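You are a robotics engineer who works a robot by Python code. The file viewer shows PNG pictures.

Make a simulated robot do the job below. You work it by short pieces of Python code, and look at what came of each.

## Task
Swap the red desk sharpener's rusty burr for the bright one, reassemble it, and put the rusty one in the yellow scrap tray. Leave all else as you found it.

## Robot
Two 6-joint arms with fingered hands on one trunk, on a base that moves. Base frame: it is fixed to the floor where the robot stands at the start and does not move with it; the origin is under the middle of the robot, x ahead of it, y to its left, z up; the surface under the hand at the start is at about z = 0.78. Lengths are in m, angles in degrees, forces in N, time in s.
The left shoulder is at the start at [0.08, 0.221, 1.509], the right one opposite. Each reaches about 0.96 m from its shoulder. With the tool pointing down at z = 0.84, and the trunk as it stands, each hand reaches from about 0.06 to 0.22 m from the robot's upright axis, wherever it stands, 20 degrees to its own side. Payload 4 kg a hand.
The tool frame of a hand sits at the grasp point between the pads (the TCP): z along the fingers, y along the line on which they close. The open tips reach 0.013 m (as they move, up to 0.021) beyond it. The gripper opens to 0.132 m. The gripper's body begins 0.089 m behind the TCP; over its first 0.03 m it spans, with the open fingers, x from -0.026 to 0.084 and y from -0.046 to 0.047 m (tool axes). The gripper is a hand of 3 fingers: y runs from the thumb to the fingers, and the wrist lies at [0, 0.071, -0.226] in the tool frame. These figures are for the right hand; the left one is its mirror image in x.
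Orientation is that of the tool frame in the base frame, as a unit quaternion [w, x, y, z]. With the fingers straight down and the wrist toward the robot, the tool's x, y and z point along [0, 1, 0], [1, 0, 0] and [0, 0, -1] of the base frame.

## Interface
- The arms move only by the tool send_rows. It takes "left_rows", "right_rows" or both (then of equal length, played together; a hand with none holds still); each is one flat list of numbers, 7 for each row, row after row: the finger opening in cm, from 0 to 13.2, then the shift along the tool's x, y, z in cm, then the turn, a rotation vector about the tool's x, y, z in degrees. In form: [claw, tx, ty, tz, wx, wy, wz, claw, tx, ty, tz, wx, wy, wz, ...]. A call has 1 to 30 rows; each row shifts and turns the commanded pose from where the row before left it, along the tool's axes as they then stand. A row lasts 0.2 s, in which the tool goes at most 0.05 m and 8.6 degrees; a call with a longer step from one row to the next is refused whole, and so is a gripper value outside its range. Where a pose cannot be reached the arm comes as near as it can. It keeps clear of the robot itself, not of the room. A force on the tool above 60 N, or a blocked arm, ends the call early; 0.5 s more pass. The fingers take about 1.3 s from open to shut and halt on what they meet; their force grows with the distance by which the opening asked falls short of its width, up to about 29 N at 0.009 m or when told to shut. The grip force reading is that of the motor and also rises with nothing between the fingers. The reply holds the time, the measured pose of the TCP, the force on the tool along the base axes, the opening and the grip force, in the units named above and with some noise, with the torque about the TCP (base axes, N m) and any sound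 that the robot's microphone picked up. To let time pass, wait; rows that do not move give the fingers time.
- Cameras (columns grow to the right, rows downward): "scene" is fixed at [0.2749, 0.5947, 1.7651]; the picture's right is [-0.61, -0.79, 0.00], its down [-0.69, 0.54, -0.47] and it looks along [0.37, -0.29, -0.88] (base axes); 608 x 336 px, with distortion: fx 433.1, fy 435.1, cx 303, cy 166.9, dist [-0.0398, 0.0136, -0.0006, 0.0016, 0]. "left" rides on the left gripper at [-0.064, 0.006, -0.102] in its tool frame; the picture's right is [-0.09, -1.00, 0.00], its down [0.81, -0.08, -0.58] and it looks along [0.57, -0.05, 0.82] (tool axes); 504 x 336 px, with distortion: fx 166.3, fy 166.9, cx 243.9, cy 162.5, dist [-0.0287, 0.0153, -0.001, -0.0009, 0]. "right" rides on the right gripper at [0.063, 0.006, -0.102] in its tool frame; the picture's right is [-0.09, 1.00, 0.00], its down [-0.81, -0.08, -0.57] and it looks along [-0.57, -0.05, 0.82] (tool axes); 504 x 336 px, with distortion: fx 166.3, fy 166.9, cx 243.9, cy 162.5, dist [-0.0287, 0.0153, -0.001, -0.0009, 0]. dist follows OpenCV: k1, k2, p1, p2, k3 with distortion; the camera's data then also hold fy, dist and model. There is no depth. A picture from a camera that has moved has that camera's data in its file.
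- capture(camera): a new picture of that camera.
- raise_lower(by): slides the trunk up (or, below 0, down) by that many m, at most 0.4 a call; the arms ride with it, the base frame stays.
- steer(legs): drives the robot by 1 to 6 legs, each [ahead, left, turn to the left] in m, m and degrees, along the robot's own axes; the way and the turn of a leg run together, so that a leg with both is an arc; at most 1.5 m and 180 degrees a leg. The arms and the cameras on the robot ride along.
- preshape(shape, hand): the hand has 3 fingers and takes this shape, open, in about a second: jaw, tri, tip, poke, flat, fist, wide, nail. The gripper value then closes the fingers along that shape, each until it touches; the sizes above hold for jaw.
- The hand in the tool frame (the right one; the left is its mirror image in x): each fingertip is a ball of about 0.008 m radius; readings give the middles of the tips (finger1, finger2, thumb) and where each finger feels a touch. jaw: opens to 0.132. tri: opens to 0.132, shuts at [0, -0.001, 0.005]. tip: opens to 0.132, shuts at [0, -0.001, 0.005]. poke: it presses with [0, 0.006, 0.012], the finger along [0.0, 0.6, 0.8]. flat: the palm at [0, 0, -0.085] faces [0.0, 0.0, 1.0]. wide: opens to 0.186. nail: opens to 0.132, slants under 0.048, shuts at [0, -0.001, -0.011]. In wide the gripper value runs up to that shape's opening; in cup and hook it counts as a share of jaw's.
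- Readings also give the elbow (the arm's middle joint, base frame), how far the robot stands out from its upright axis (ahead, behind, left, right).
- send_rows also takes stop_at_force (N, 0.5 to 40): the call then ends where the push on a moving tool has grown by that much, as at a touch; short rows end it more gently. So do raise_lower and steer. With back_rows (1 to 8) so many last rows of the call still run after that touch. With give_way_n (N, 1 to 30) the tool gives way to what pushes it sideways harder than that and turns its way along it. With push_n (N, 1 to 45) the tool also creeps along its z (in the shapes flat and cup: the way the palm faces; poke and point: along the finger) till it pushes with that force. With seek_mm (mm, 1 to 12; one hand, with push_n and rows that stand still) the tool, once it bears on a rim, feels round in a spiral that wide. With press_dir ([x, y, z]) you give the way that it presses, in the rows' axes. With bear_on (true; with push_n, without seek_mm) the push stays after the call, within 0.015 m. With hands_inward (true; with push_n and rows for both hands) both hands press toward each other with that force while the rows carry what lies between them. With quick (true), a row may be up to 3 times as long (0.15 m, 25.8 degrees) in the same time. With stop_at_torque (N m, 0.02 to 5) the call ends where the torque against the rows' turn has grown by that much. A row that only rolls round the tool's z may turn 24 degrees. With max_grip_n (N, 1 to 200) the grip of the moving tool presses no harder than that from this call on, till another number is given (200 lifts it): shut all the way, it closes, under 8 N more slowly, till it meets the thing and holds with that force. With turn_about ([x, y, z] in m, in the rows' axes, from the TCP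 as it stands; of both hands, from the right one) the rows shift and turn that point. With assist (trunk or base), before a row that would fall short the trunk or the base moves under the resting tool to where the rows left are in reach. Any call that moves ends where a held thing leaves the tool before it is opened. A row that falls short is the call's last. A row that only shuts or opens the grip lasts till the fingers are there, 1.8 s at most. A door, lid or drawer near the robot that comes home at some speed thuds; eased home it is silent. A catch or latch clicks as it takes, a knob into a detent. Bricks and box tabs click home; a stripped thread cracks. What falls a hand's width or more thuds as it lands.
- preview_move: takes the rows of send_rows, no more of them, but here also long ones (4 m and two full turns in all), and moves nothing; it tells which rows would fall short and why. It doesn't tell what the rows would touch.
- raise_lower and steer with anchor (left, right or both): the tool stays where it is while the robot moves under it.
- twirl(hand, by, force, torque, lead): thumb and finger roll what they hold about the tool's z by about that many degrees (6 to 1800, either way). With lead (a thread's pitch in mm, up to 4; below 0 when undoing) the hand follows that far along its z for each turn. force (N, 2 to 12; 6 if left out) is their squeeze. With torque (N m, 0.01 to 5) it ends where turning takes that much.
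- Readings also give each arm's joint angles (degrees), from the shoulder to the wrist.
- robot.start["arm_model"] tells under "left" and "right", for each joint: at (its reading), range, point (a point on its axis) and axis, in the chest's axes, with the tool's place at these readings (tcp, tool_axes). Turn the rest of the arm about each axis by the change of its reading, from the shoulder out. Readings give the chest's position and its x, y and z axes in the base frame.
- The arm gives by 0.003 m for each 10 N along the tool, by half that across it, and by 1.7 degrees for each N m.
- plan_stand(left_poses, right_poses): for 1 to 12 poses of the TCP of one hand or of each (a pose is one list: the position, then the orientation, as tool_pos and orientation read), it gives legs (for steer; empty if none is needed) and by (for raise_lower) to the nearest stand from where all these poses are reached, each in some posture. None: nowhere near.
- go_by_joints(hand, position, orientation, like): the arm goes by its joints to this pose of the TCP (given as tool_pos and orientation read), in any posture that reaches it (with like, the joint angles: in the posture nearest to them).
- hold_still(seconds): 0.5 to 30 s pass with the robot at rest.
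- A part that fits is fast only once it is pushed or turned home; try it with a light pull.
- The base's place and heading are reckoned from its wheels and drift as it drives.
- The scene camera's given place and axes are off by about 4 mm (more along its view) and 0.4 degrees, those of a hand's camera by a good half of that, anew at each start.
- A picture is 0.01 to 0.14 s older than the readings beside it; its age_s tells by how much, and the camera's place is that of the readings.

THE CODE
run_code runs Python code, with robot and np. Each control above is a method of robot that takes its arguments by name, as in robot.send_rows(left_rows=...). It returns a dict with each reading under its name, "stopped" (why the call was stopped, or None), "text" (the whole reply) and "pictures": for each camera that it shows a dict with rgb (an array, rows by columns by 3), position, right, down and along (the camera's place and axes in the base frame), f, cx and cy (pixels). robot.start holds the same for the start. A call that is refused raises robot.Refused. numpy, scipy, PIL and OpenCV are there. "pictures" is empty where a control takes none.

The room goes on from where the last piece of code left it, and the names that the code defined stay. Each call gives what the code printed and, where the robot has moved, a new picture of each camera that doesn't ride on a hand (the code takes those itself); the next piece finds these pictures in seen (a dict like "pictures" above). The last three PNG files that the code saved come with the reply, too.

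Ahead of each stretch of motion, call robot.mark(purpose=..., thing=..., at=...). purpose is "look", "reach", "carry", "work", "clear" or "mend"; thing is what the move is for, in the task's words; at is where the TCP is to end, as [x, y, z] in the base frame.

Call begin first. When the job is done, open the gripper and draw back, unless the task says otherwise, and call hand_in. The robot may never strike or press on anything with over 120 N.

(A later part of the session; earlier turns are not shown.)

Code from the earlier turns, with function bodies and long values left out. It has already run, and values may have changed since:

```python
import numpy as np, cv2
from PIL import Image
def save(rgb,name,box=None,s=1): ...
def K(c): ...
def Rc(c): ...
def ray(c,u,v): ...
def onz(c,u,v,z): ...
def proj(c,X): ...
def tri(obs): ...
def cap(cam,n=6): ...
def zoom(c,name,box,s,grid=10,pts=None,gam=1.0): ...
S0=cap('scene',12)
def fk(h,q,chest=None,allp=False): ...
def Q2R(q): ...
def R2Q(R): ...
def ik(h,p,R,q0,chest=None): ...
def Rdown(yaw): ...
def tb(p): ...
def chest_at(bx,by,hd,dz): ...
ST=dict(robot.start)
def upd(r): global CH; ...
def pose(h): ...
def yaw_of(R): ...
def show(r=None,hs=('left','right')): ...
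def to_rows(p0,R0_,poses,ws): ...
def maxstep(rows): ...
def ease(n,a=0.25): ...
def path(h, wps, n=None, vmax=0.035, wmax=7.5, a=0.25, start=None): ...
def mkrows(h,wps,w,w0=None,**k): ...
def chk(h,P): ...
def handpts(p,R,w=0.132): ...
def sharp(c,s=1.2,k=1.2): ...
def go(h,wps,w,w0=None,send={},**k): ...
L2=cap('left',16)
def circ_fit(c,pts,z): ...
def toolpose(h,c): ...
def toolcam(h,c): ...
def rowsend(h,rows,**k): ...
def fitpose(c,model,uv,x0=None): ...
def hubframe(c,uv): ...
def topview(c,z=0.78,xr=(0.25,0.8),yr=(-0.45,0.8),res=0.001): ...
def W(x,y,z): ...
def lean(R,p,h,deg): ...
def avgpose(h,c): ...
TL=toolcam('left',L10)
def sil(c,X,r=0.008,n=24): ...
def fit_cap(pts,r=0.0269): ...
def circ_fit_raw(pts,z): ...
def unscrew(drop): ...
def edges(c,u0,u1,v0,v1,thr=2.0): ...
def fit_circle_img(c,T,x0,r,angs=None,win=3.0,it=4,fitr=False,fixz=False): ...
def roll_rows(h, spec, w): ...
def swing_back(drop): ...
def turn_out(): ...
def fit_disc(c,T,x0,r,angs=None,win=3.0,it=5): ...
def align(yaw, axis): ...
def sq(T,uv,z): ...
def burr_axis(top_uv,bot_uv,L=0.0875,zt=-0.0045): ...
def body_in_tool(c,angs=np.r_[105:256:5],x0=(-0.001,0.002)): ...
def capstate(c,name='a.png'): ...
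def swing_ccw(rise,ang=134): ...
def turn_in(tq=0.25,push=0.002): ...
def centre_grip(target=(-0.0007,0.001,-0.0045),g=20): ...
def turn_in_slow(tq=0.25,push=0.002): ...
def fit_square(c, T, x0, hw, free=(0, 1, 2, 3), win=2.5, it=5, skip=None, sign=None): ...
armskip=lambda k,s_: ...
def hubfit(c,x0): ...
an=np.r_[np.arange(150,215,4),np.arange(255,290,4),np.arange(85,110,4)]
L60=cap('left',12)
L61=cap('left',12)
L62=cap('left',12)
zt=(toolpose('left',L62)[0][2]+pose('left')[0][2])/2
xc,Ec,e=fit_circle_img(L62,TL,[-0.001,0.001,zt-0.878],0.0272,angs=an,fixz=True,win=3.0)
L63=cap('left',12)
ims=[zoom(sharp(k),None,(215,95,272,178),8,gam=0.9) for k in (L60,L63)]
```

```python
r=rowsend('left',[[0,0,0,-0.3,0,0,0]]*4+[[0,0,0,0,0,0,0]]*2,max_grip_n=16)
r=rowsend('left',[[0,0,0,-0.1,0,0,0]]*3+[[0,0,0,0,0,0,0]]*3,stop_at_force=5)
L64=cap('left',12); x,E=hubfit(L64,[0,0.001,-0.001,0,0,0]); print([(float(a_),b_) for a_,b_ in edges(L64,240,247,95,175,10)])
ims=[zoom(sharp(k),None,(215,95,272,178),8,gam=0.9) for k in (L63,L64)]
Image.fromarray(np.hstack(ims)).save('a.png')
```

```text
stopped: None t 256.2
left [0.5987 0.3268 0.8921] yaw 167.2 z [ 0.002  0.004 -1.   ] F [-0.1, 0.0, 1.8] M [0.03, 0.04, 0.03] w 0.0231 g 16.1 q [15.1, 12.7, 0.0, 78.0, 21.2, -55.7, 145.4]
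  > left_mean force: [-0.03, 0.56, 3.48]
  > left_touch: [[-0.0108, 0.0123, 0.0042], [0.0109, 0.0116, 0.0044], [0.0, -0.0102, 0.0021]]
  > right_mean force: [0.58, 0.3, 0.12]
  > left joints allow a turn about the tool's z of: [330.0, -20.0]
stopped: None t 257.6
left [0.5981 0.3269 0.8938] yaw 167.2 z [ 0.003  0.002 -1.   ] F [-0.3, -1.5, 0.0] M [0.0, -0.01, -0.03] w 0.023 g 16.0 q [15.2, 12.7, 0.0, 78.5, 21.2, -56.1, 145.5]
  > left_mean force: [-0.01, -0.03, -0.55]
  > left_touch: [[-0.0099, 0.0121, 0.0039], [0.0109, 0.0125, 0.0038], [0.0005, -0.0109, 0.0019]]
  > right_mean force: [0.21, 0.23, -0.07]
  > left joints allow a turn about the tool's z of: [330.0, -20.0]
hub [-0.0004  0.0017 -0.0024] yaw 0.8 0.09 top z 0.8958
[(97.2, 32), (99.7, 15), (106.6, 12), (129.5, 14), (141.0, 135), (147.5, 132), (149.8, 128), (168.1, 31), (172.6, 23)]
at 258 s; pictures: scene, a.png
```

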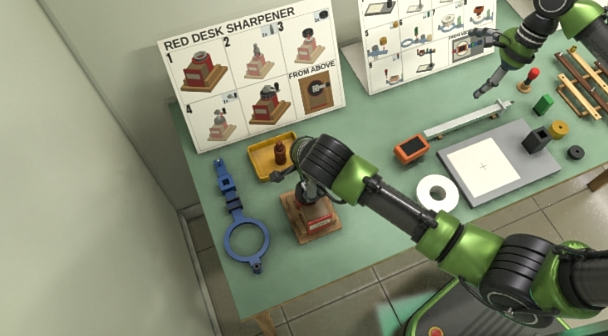

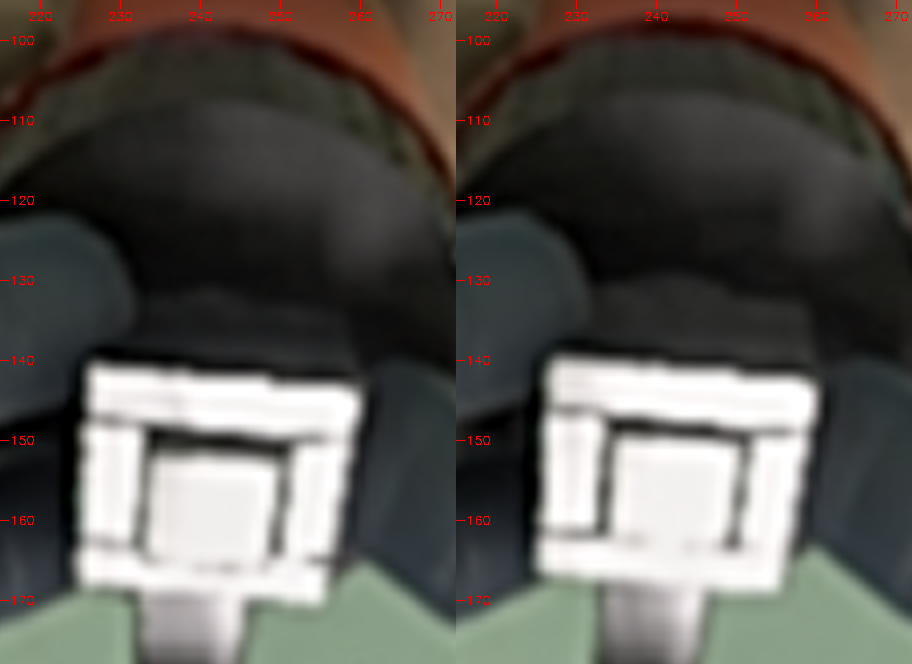

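```python
r=rowsend('left',[[0,0,0,-0.1,0,0,0]]*4+[[0,0,0,0,0,0,0]]*3,stop_at_force=2)
L65=cap('left',12); x,E=hubfit(L65,[0,0.001,-0.001,0,0,0]); print([(float(a_),b_) for a_,b_ in edges(L65,240,247,95,175,10)])
ims=[zoom(sharp(k),None,(215,95,272,178),8,gam=0.9) for k in (L64,L65)]
Image.fromarray(np.hstack(ims)).save('a.png')
```

```text
stopped: None t 259.2
left [0.5972 0.3281 0.8981] yaw 167.2 z [ 0.003  0.002 -1.   ] F [-0.2, -0.3, -0.7] M [0.0, 0.0, 0.01] w 0.0229 g 15.8 q [15.2, 12.6, 0.0, 79.2, 21.1, -56.7, 145.8]
  > left_mean force: [-0.09, -0.04, -0.38]
  > left_touch: [[-0.0104, 0.0123, 0.0026], [0.0107, 0.0131, 0.0037], [0.0, -0.0102, 0.0017]]
  > right_mean force: [-0.16, -0.31, -0.13]
  > left joints allow a turn about the tool's z of: [330.0, -20.0]
hub [-0.0002  0.0016 -0.0019] yaw 0.9 0.1 top z 0.9001
[(96.0, 35), (98.5, 17), (105.2, 13), (127.5, 26), (141.1, 134), (146.3, 15), (148.1, 11), (160.6, 135), (162.8, 137), (168.1, 34), (172.7, 23)]
at 259 s; pictures: scene, a.png
```

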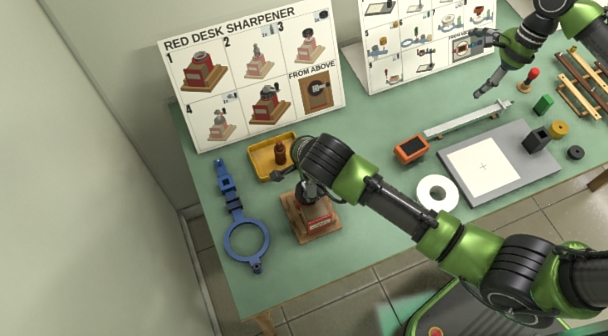

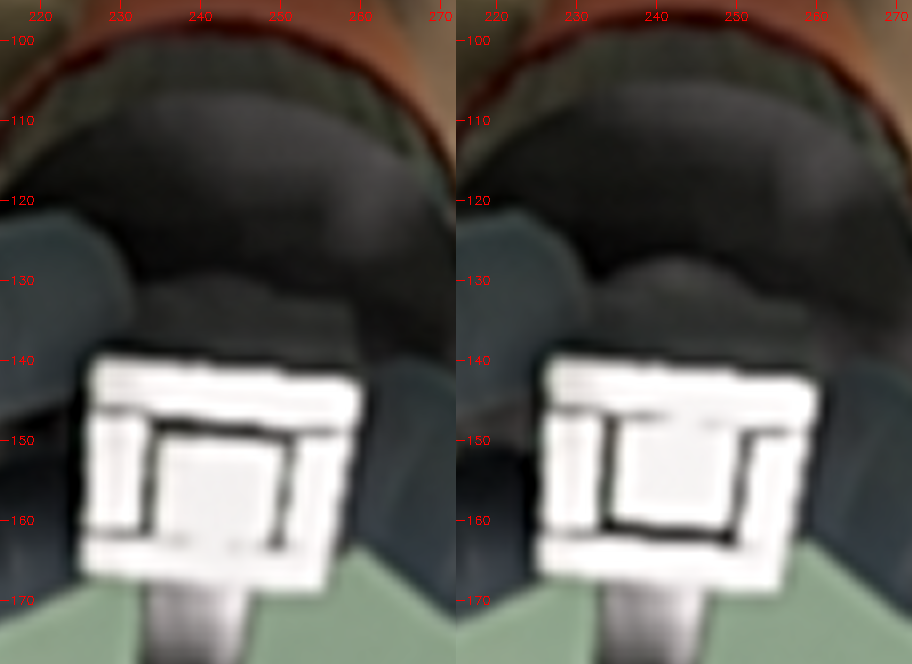

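```python
r=rowsend('left',[[0,0,0,0.2,0,0,0]]*2+[[0,0,0,0.15,0,0,0]]*5,stop_at_force=5)
robot.mark(purpose='clear',thing="sharpener's crank",at=[0.598,0.328,0.933])
r=rowsend('left',[[2.7,0,0,0,0,0,0],[3.6,0,0,0,0,0,0],[4.4,0,0,-0.5,0,0,0],[4.8,0,0,-1.3,0,0,0],[5.0,0,0,-1.4,0,0,0],[5.0,0,0,-0.9,0,0,0]],max_grip_n=200)
L66=cap('left',16); x,E=hubfit(L66,[-0.001,0.001,0.039,0,0,0]); hubfit(L2,[-0.001,0.002,0.038,0,0,0])
for n,c in [('L2',L2),('L66',L66)]:
    print(n,toolpose('left',c)[0],[(float(a_),b_) for a_,b_ in edges(c,239,246,75,150,8)])
ims=[zoom(sharp(k),None,(205,70,280,195),8,gam=0.8) for k in (L2,L66)]
Image.fromarray(np.hstack(ims)).save('a.png')
```

```text
stopped: stopped in row 7 (left hand): the force on the tool changed by as much as was asked; the commanded pose now lies on the row's line, as far along as the tool got t 261.2
left [0.5981 0.3266 0.8915] yaw 167.2 z [ 0.002  0.004 -1.   ] F [-0.8, -0.4, 1.5] M [0.0, 0.02, 0.01] w 0.0229 g 16.4 q [15.2, 12.7, 0.0, 78.0, 21.3, -55.7, 145.4]
  > left_touch: [[-0.0112, 0.0117, 0.0051], [0.0116, 0.0131, 0.0042], [-0.0002, -0.0101, 0.0021]]
  > left joints allow a turn about the tool's z of: [330.0, -20.0]
  > stopped in row 7 (left hand): the force on the tool changed by as much as was asked; the commanded pose now lies on the row's line, as far along as the tool got
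stopped: None t 263.6
left [0.5961 0.3282 0.9316] yaw 167.2 z [ 0.003  0.002 -1.   ] F [0.6, -0.6, -1.8] M [0.0, 0.01, 0.01] w 0.0492 g 0.2 q [15.3, 12.1, 0.0, 85.5, 19.9, -62.2, 148.1]
  > left joints allow a turn about the tool's z of: [100.0, -10.0]
hub [0.0002 0.0001 0.0378] yaw 1.0 0.1 top z 0.8947
hub [-0.0001  0.0017  0.0398] yaw 0.5 0.1 top z 0.8941
L2 [0.5981 0.3267 0.9339] [(76.5, 15), (81.0, 10), (86.8, 16), (93.5, 28), (103.5, 8), (107.4, 13), (118.8, 145), (124.5, 142), (126.8, 24), (137.6, 129), (141.3, 33)]
L66 [0.5971 0.3265 0.9325] [(76.5, 11), (81.9, 10), (87.6, 21), (94.2, 27), (105.6, 11), (113.5, 9), (120.0, 149), (125.5, 130), (127.7, 117), (139.6, 8), (142.3, 9)]
at 264 s; pictures: scene, a.png
```

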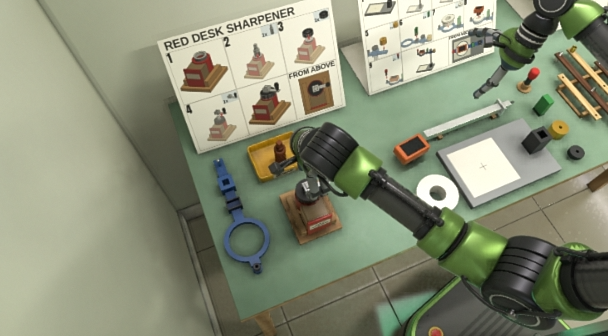

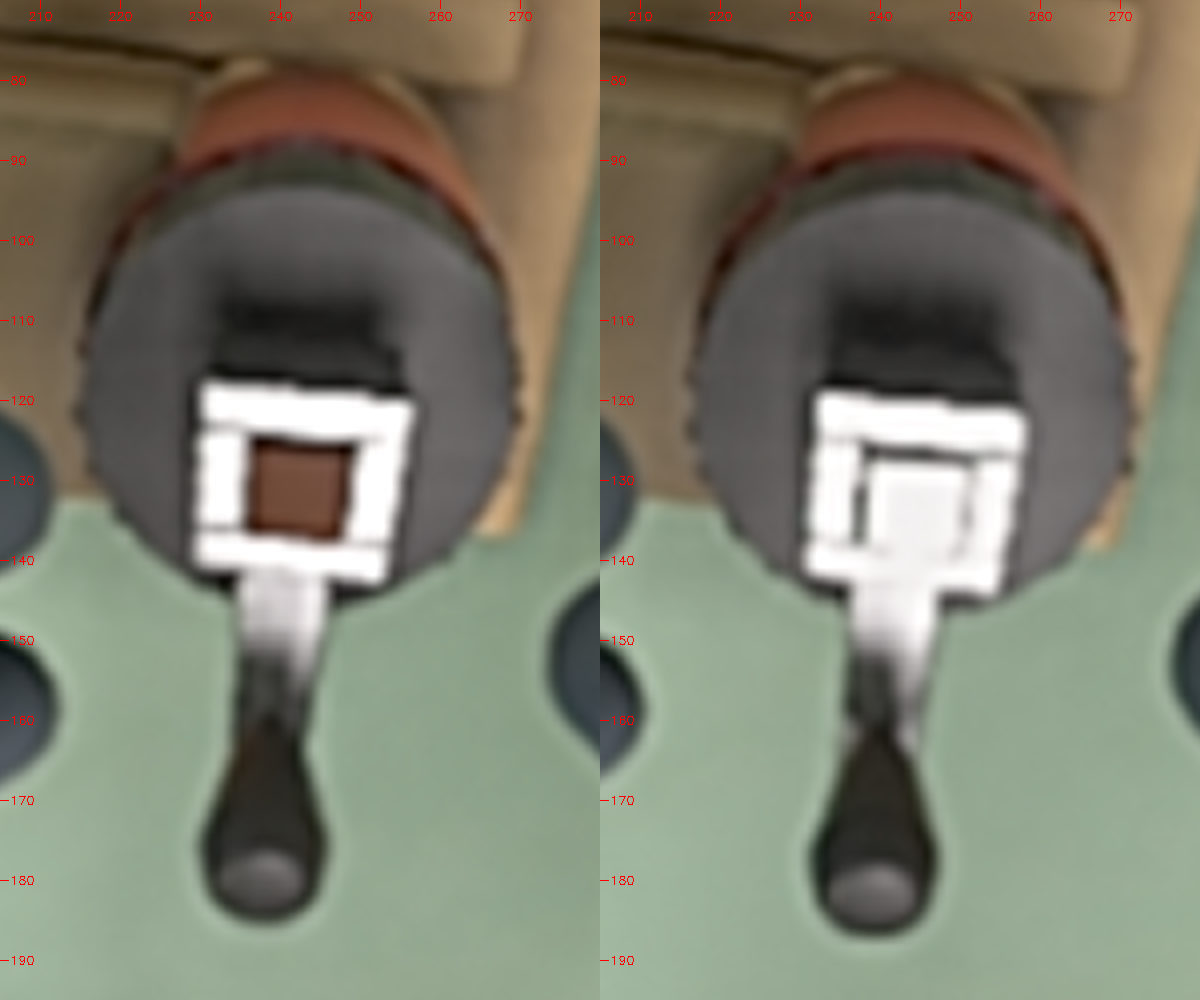

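```python
pe=np.array([0.47,0.20,1.02])
robot.mark(purpose='clear',thing="red desk sharpener",at=[float(v) for v in pe])
s=avgpose('left',L66)
rows,P=mkrows('left',[(np.array([0.58,0.315,0.985]),166),(pe,162)],13.2,5.0,vmax=0.035,start=s)
pv=robot.preview_move(left_rows=rows)['text']; print(pv); assert 'fall short' not in pv
r=upd(robot.send_rows(left_rows=rows)); show(r)
SF=cap('scene',12)
ims=[zoom(k,None,(200,110,400,280),3.3,grid=0) for k in (S0,SF)]
Image.fromarray(np.hstack(ims)).save('a.png')
d=np.abs(SF['rgb']-S0['rgb']).mean(-1); Image.fromarray(np.clip(d*4,0,255).astype(np.uint8)).resize((1216,672)).save('b.png')
ims=[zoom(k,None,(240,120,350,250),6,grid=0) for k in (S0,SF)]
Image.fromarray(np.hstack(ims)).save('c.png')
```

```text
every row is in reach
left fingertips at the last pose, as now bent (base frame): [[0.443, 0.222, 1.014], [0.435, 0.199, 1.015], [0.502, 0.189, 1.016]]
stopped: None t 265.8
left [0.4713 0.1999 1.0184] yaw 161.9 z [ 0.006  0.002 -1.   ] F [0.4, -0.6, 0.0] M [0.01, -0.02, -0.04] w 0.132 g 0.1 q [0.1, -6.4, 0.0, 121.8, 11.9, -76.7, 163.1]
right [ 0.5777 -0.1728  0.9648] yaw -37.9 z [ 0.518  0.007 -0.855] F [-0.1, -0.5, 0.0] M [-0.02, -0.01, 0.0] w 0.1316 g 0.0 q [-0.8, 7.8, 0.0, 96.2, 22.2, -106.1, 34.2]
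  > left joints allow a turn about the tool's z of: [70.0, 0.0]
at 266 s; pictures: scene, a.png, b.png, c.png
```

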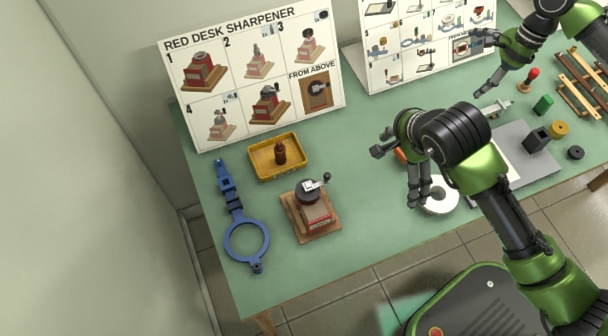

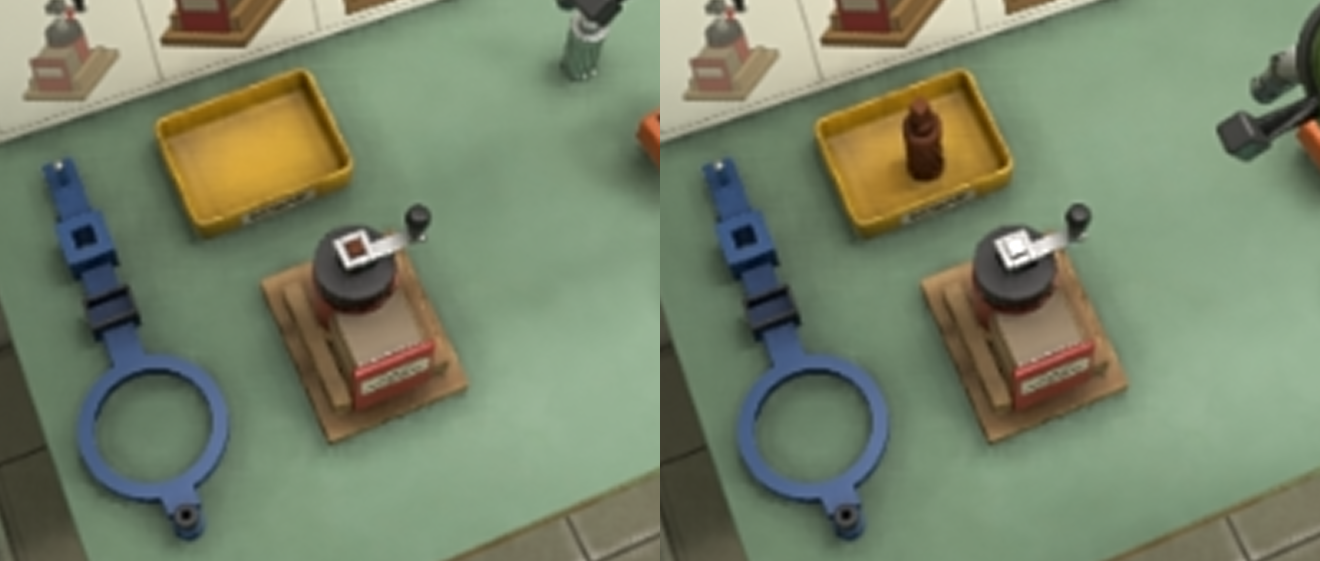

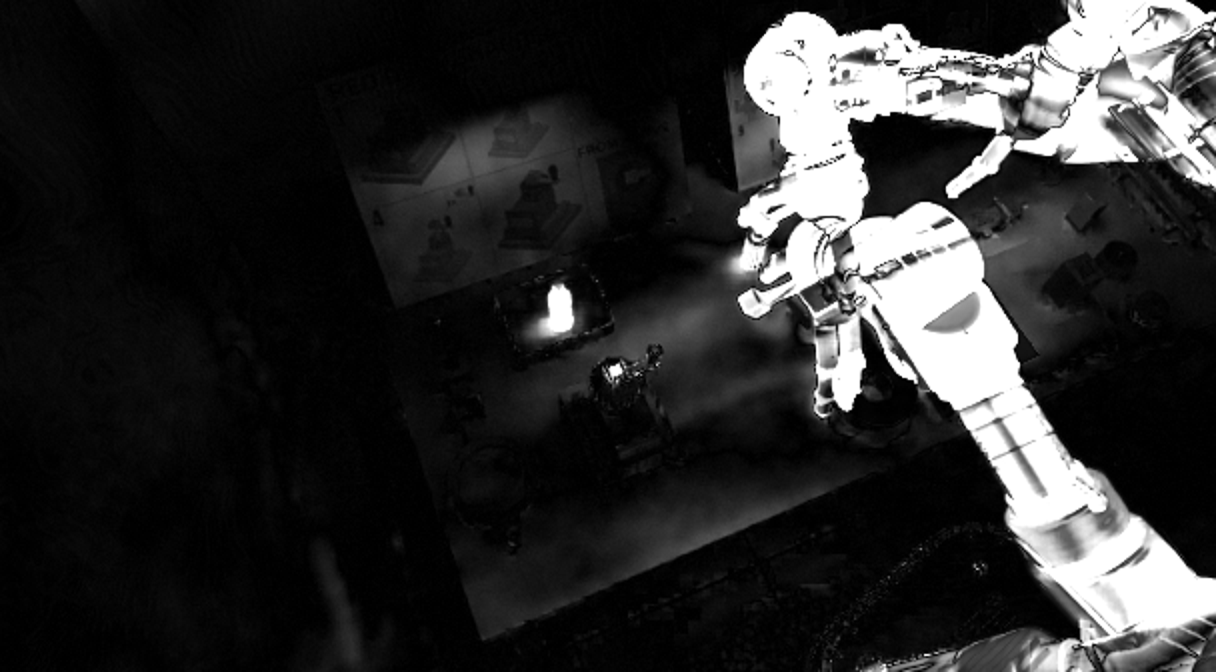

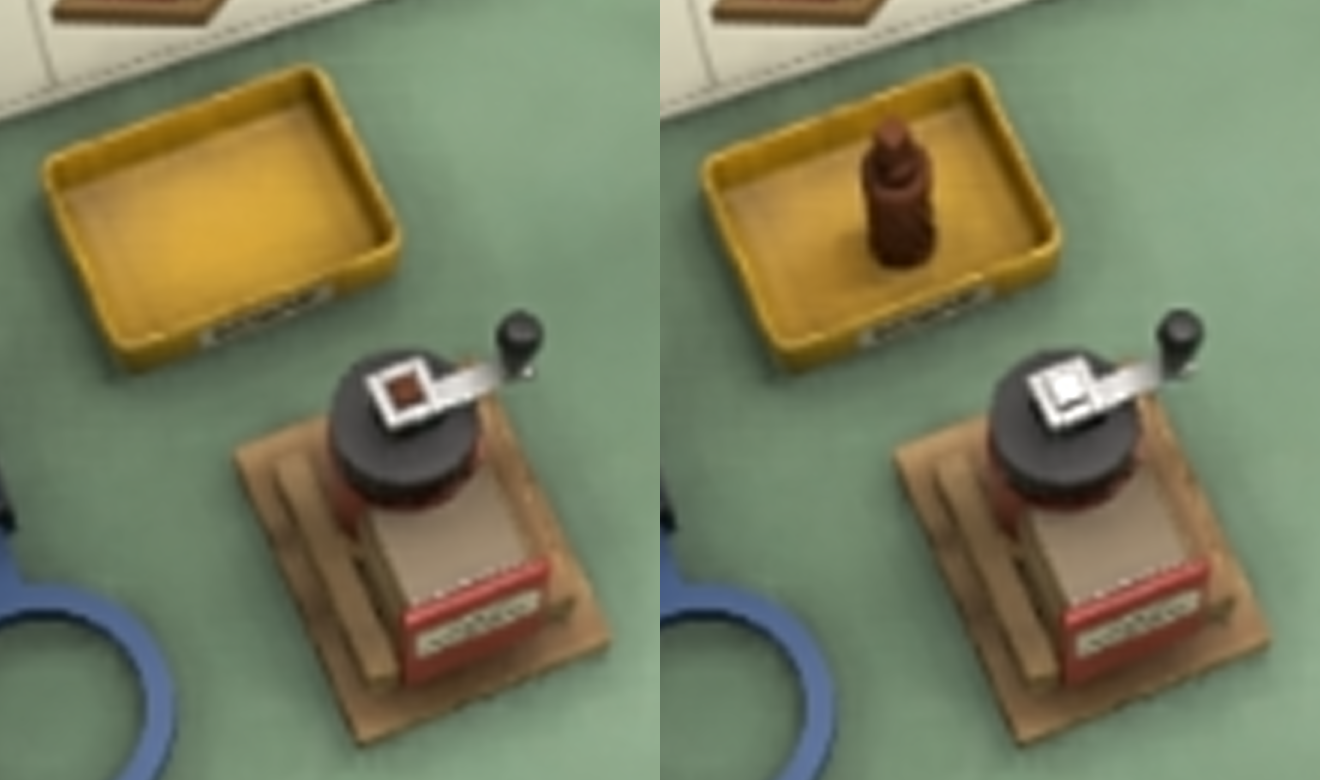

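Request:
hand_in()

```text
Handed in.
```

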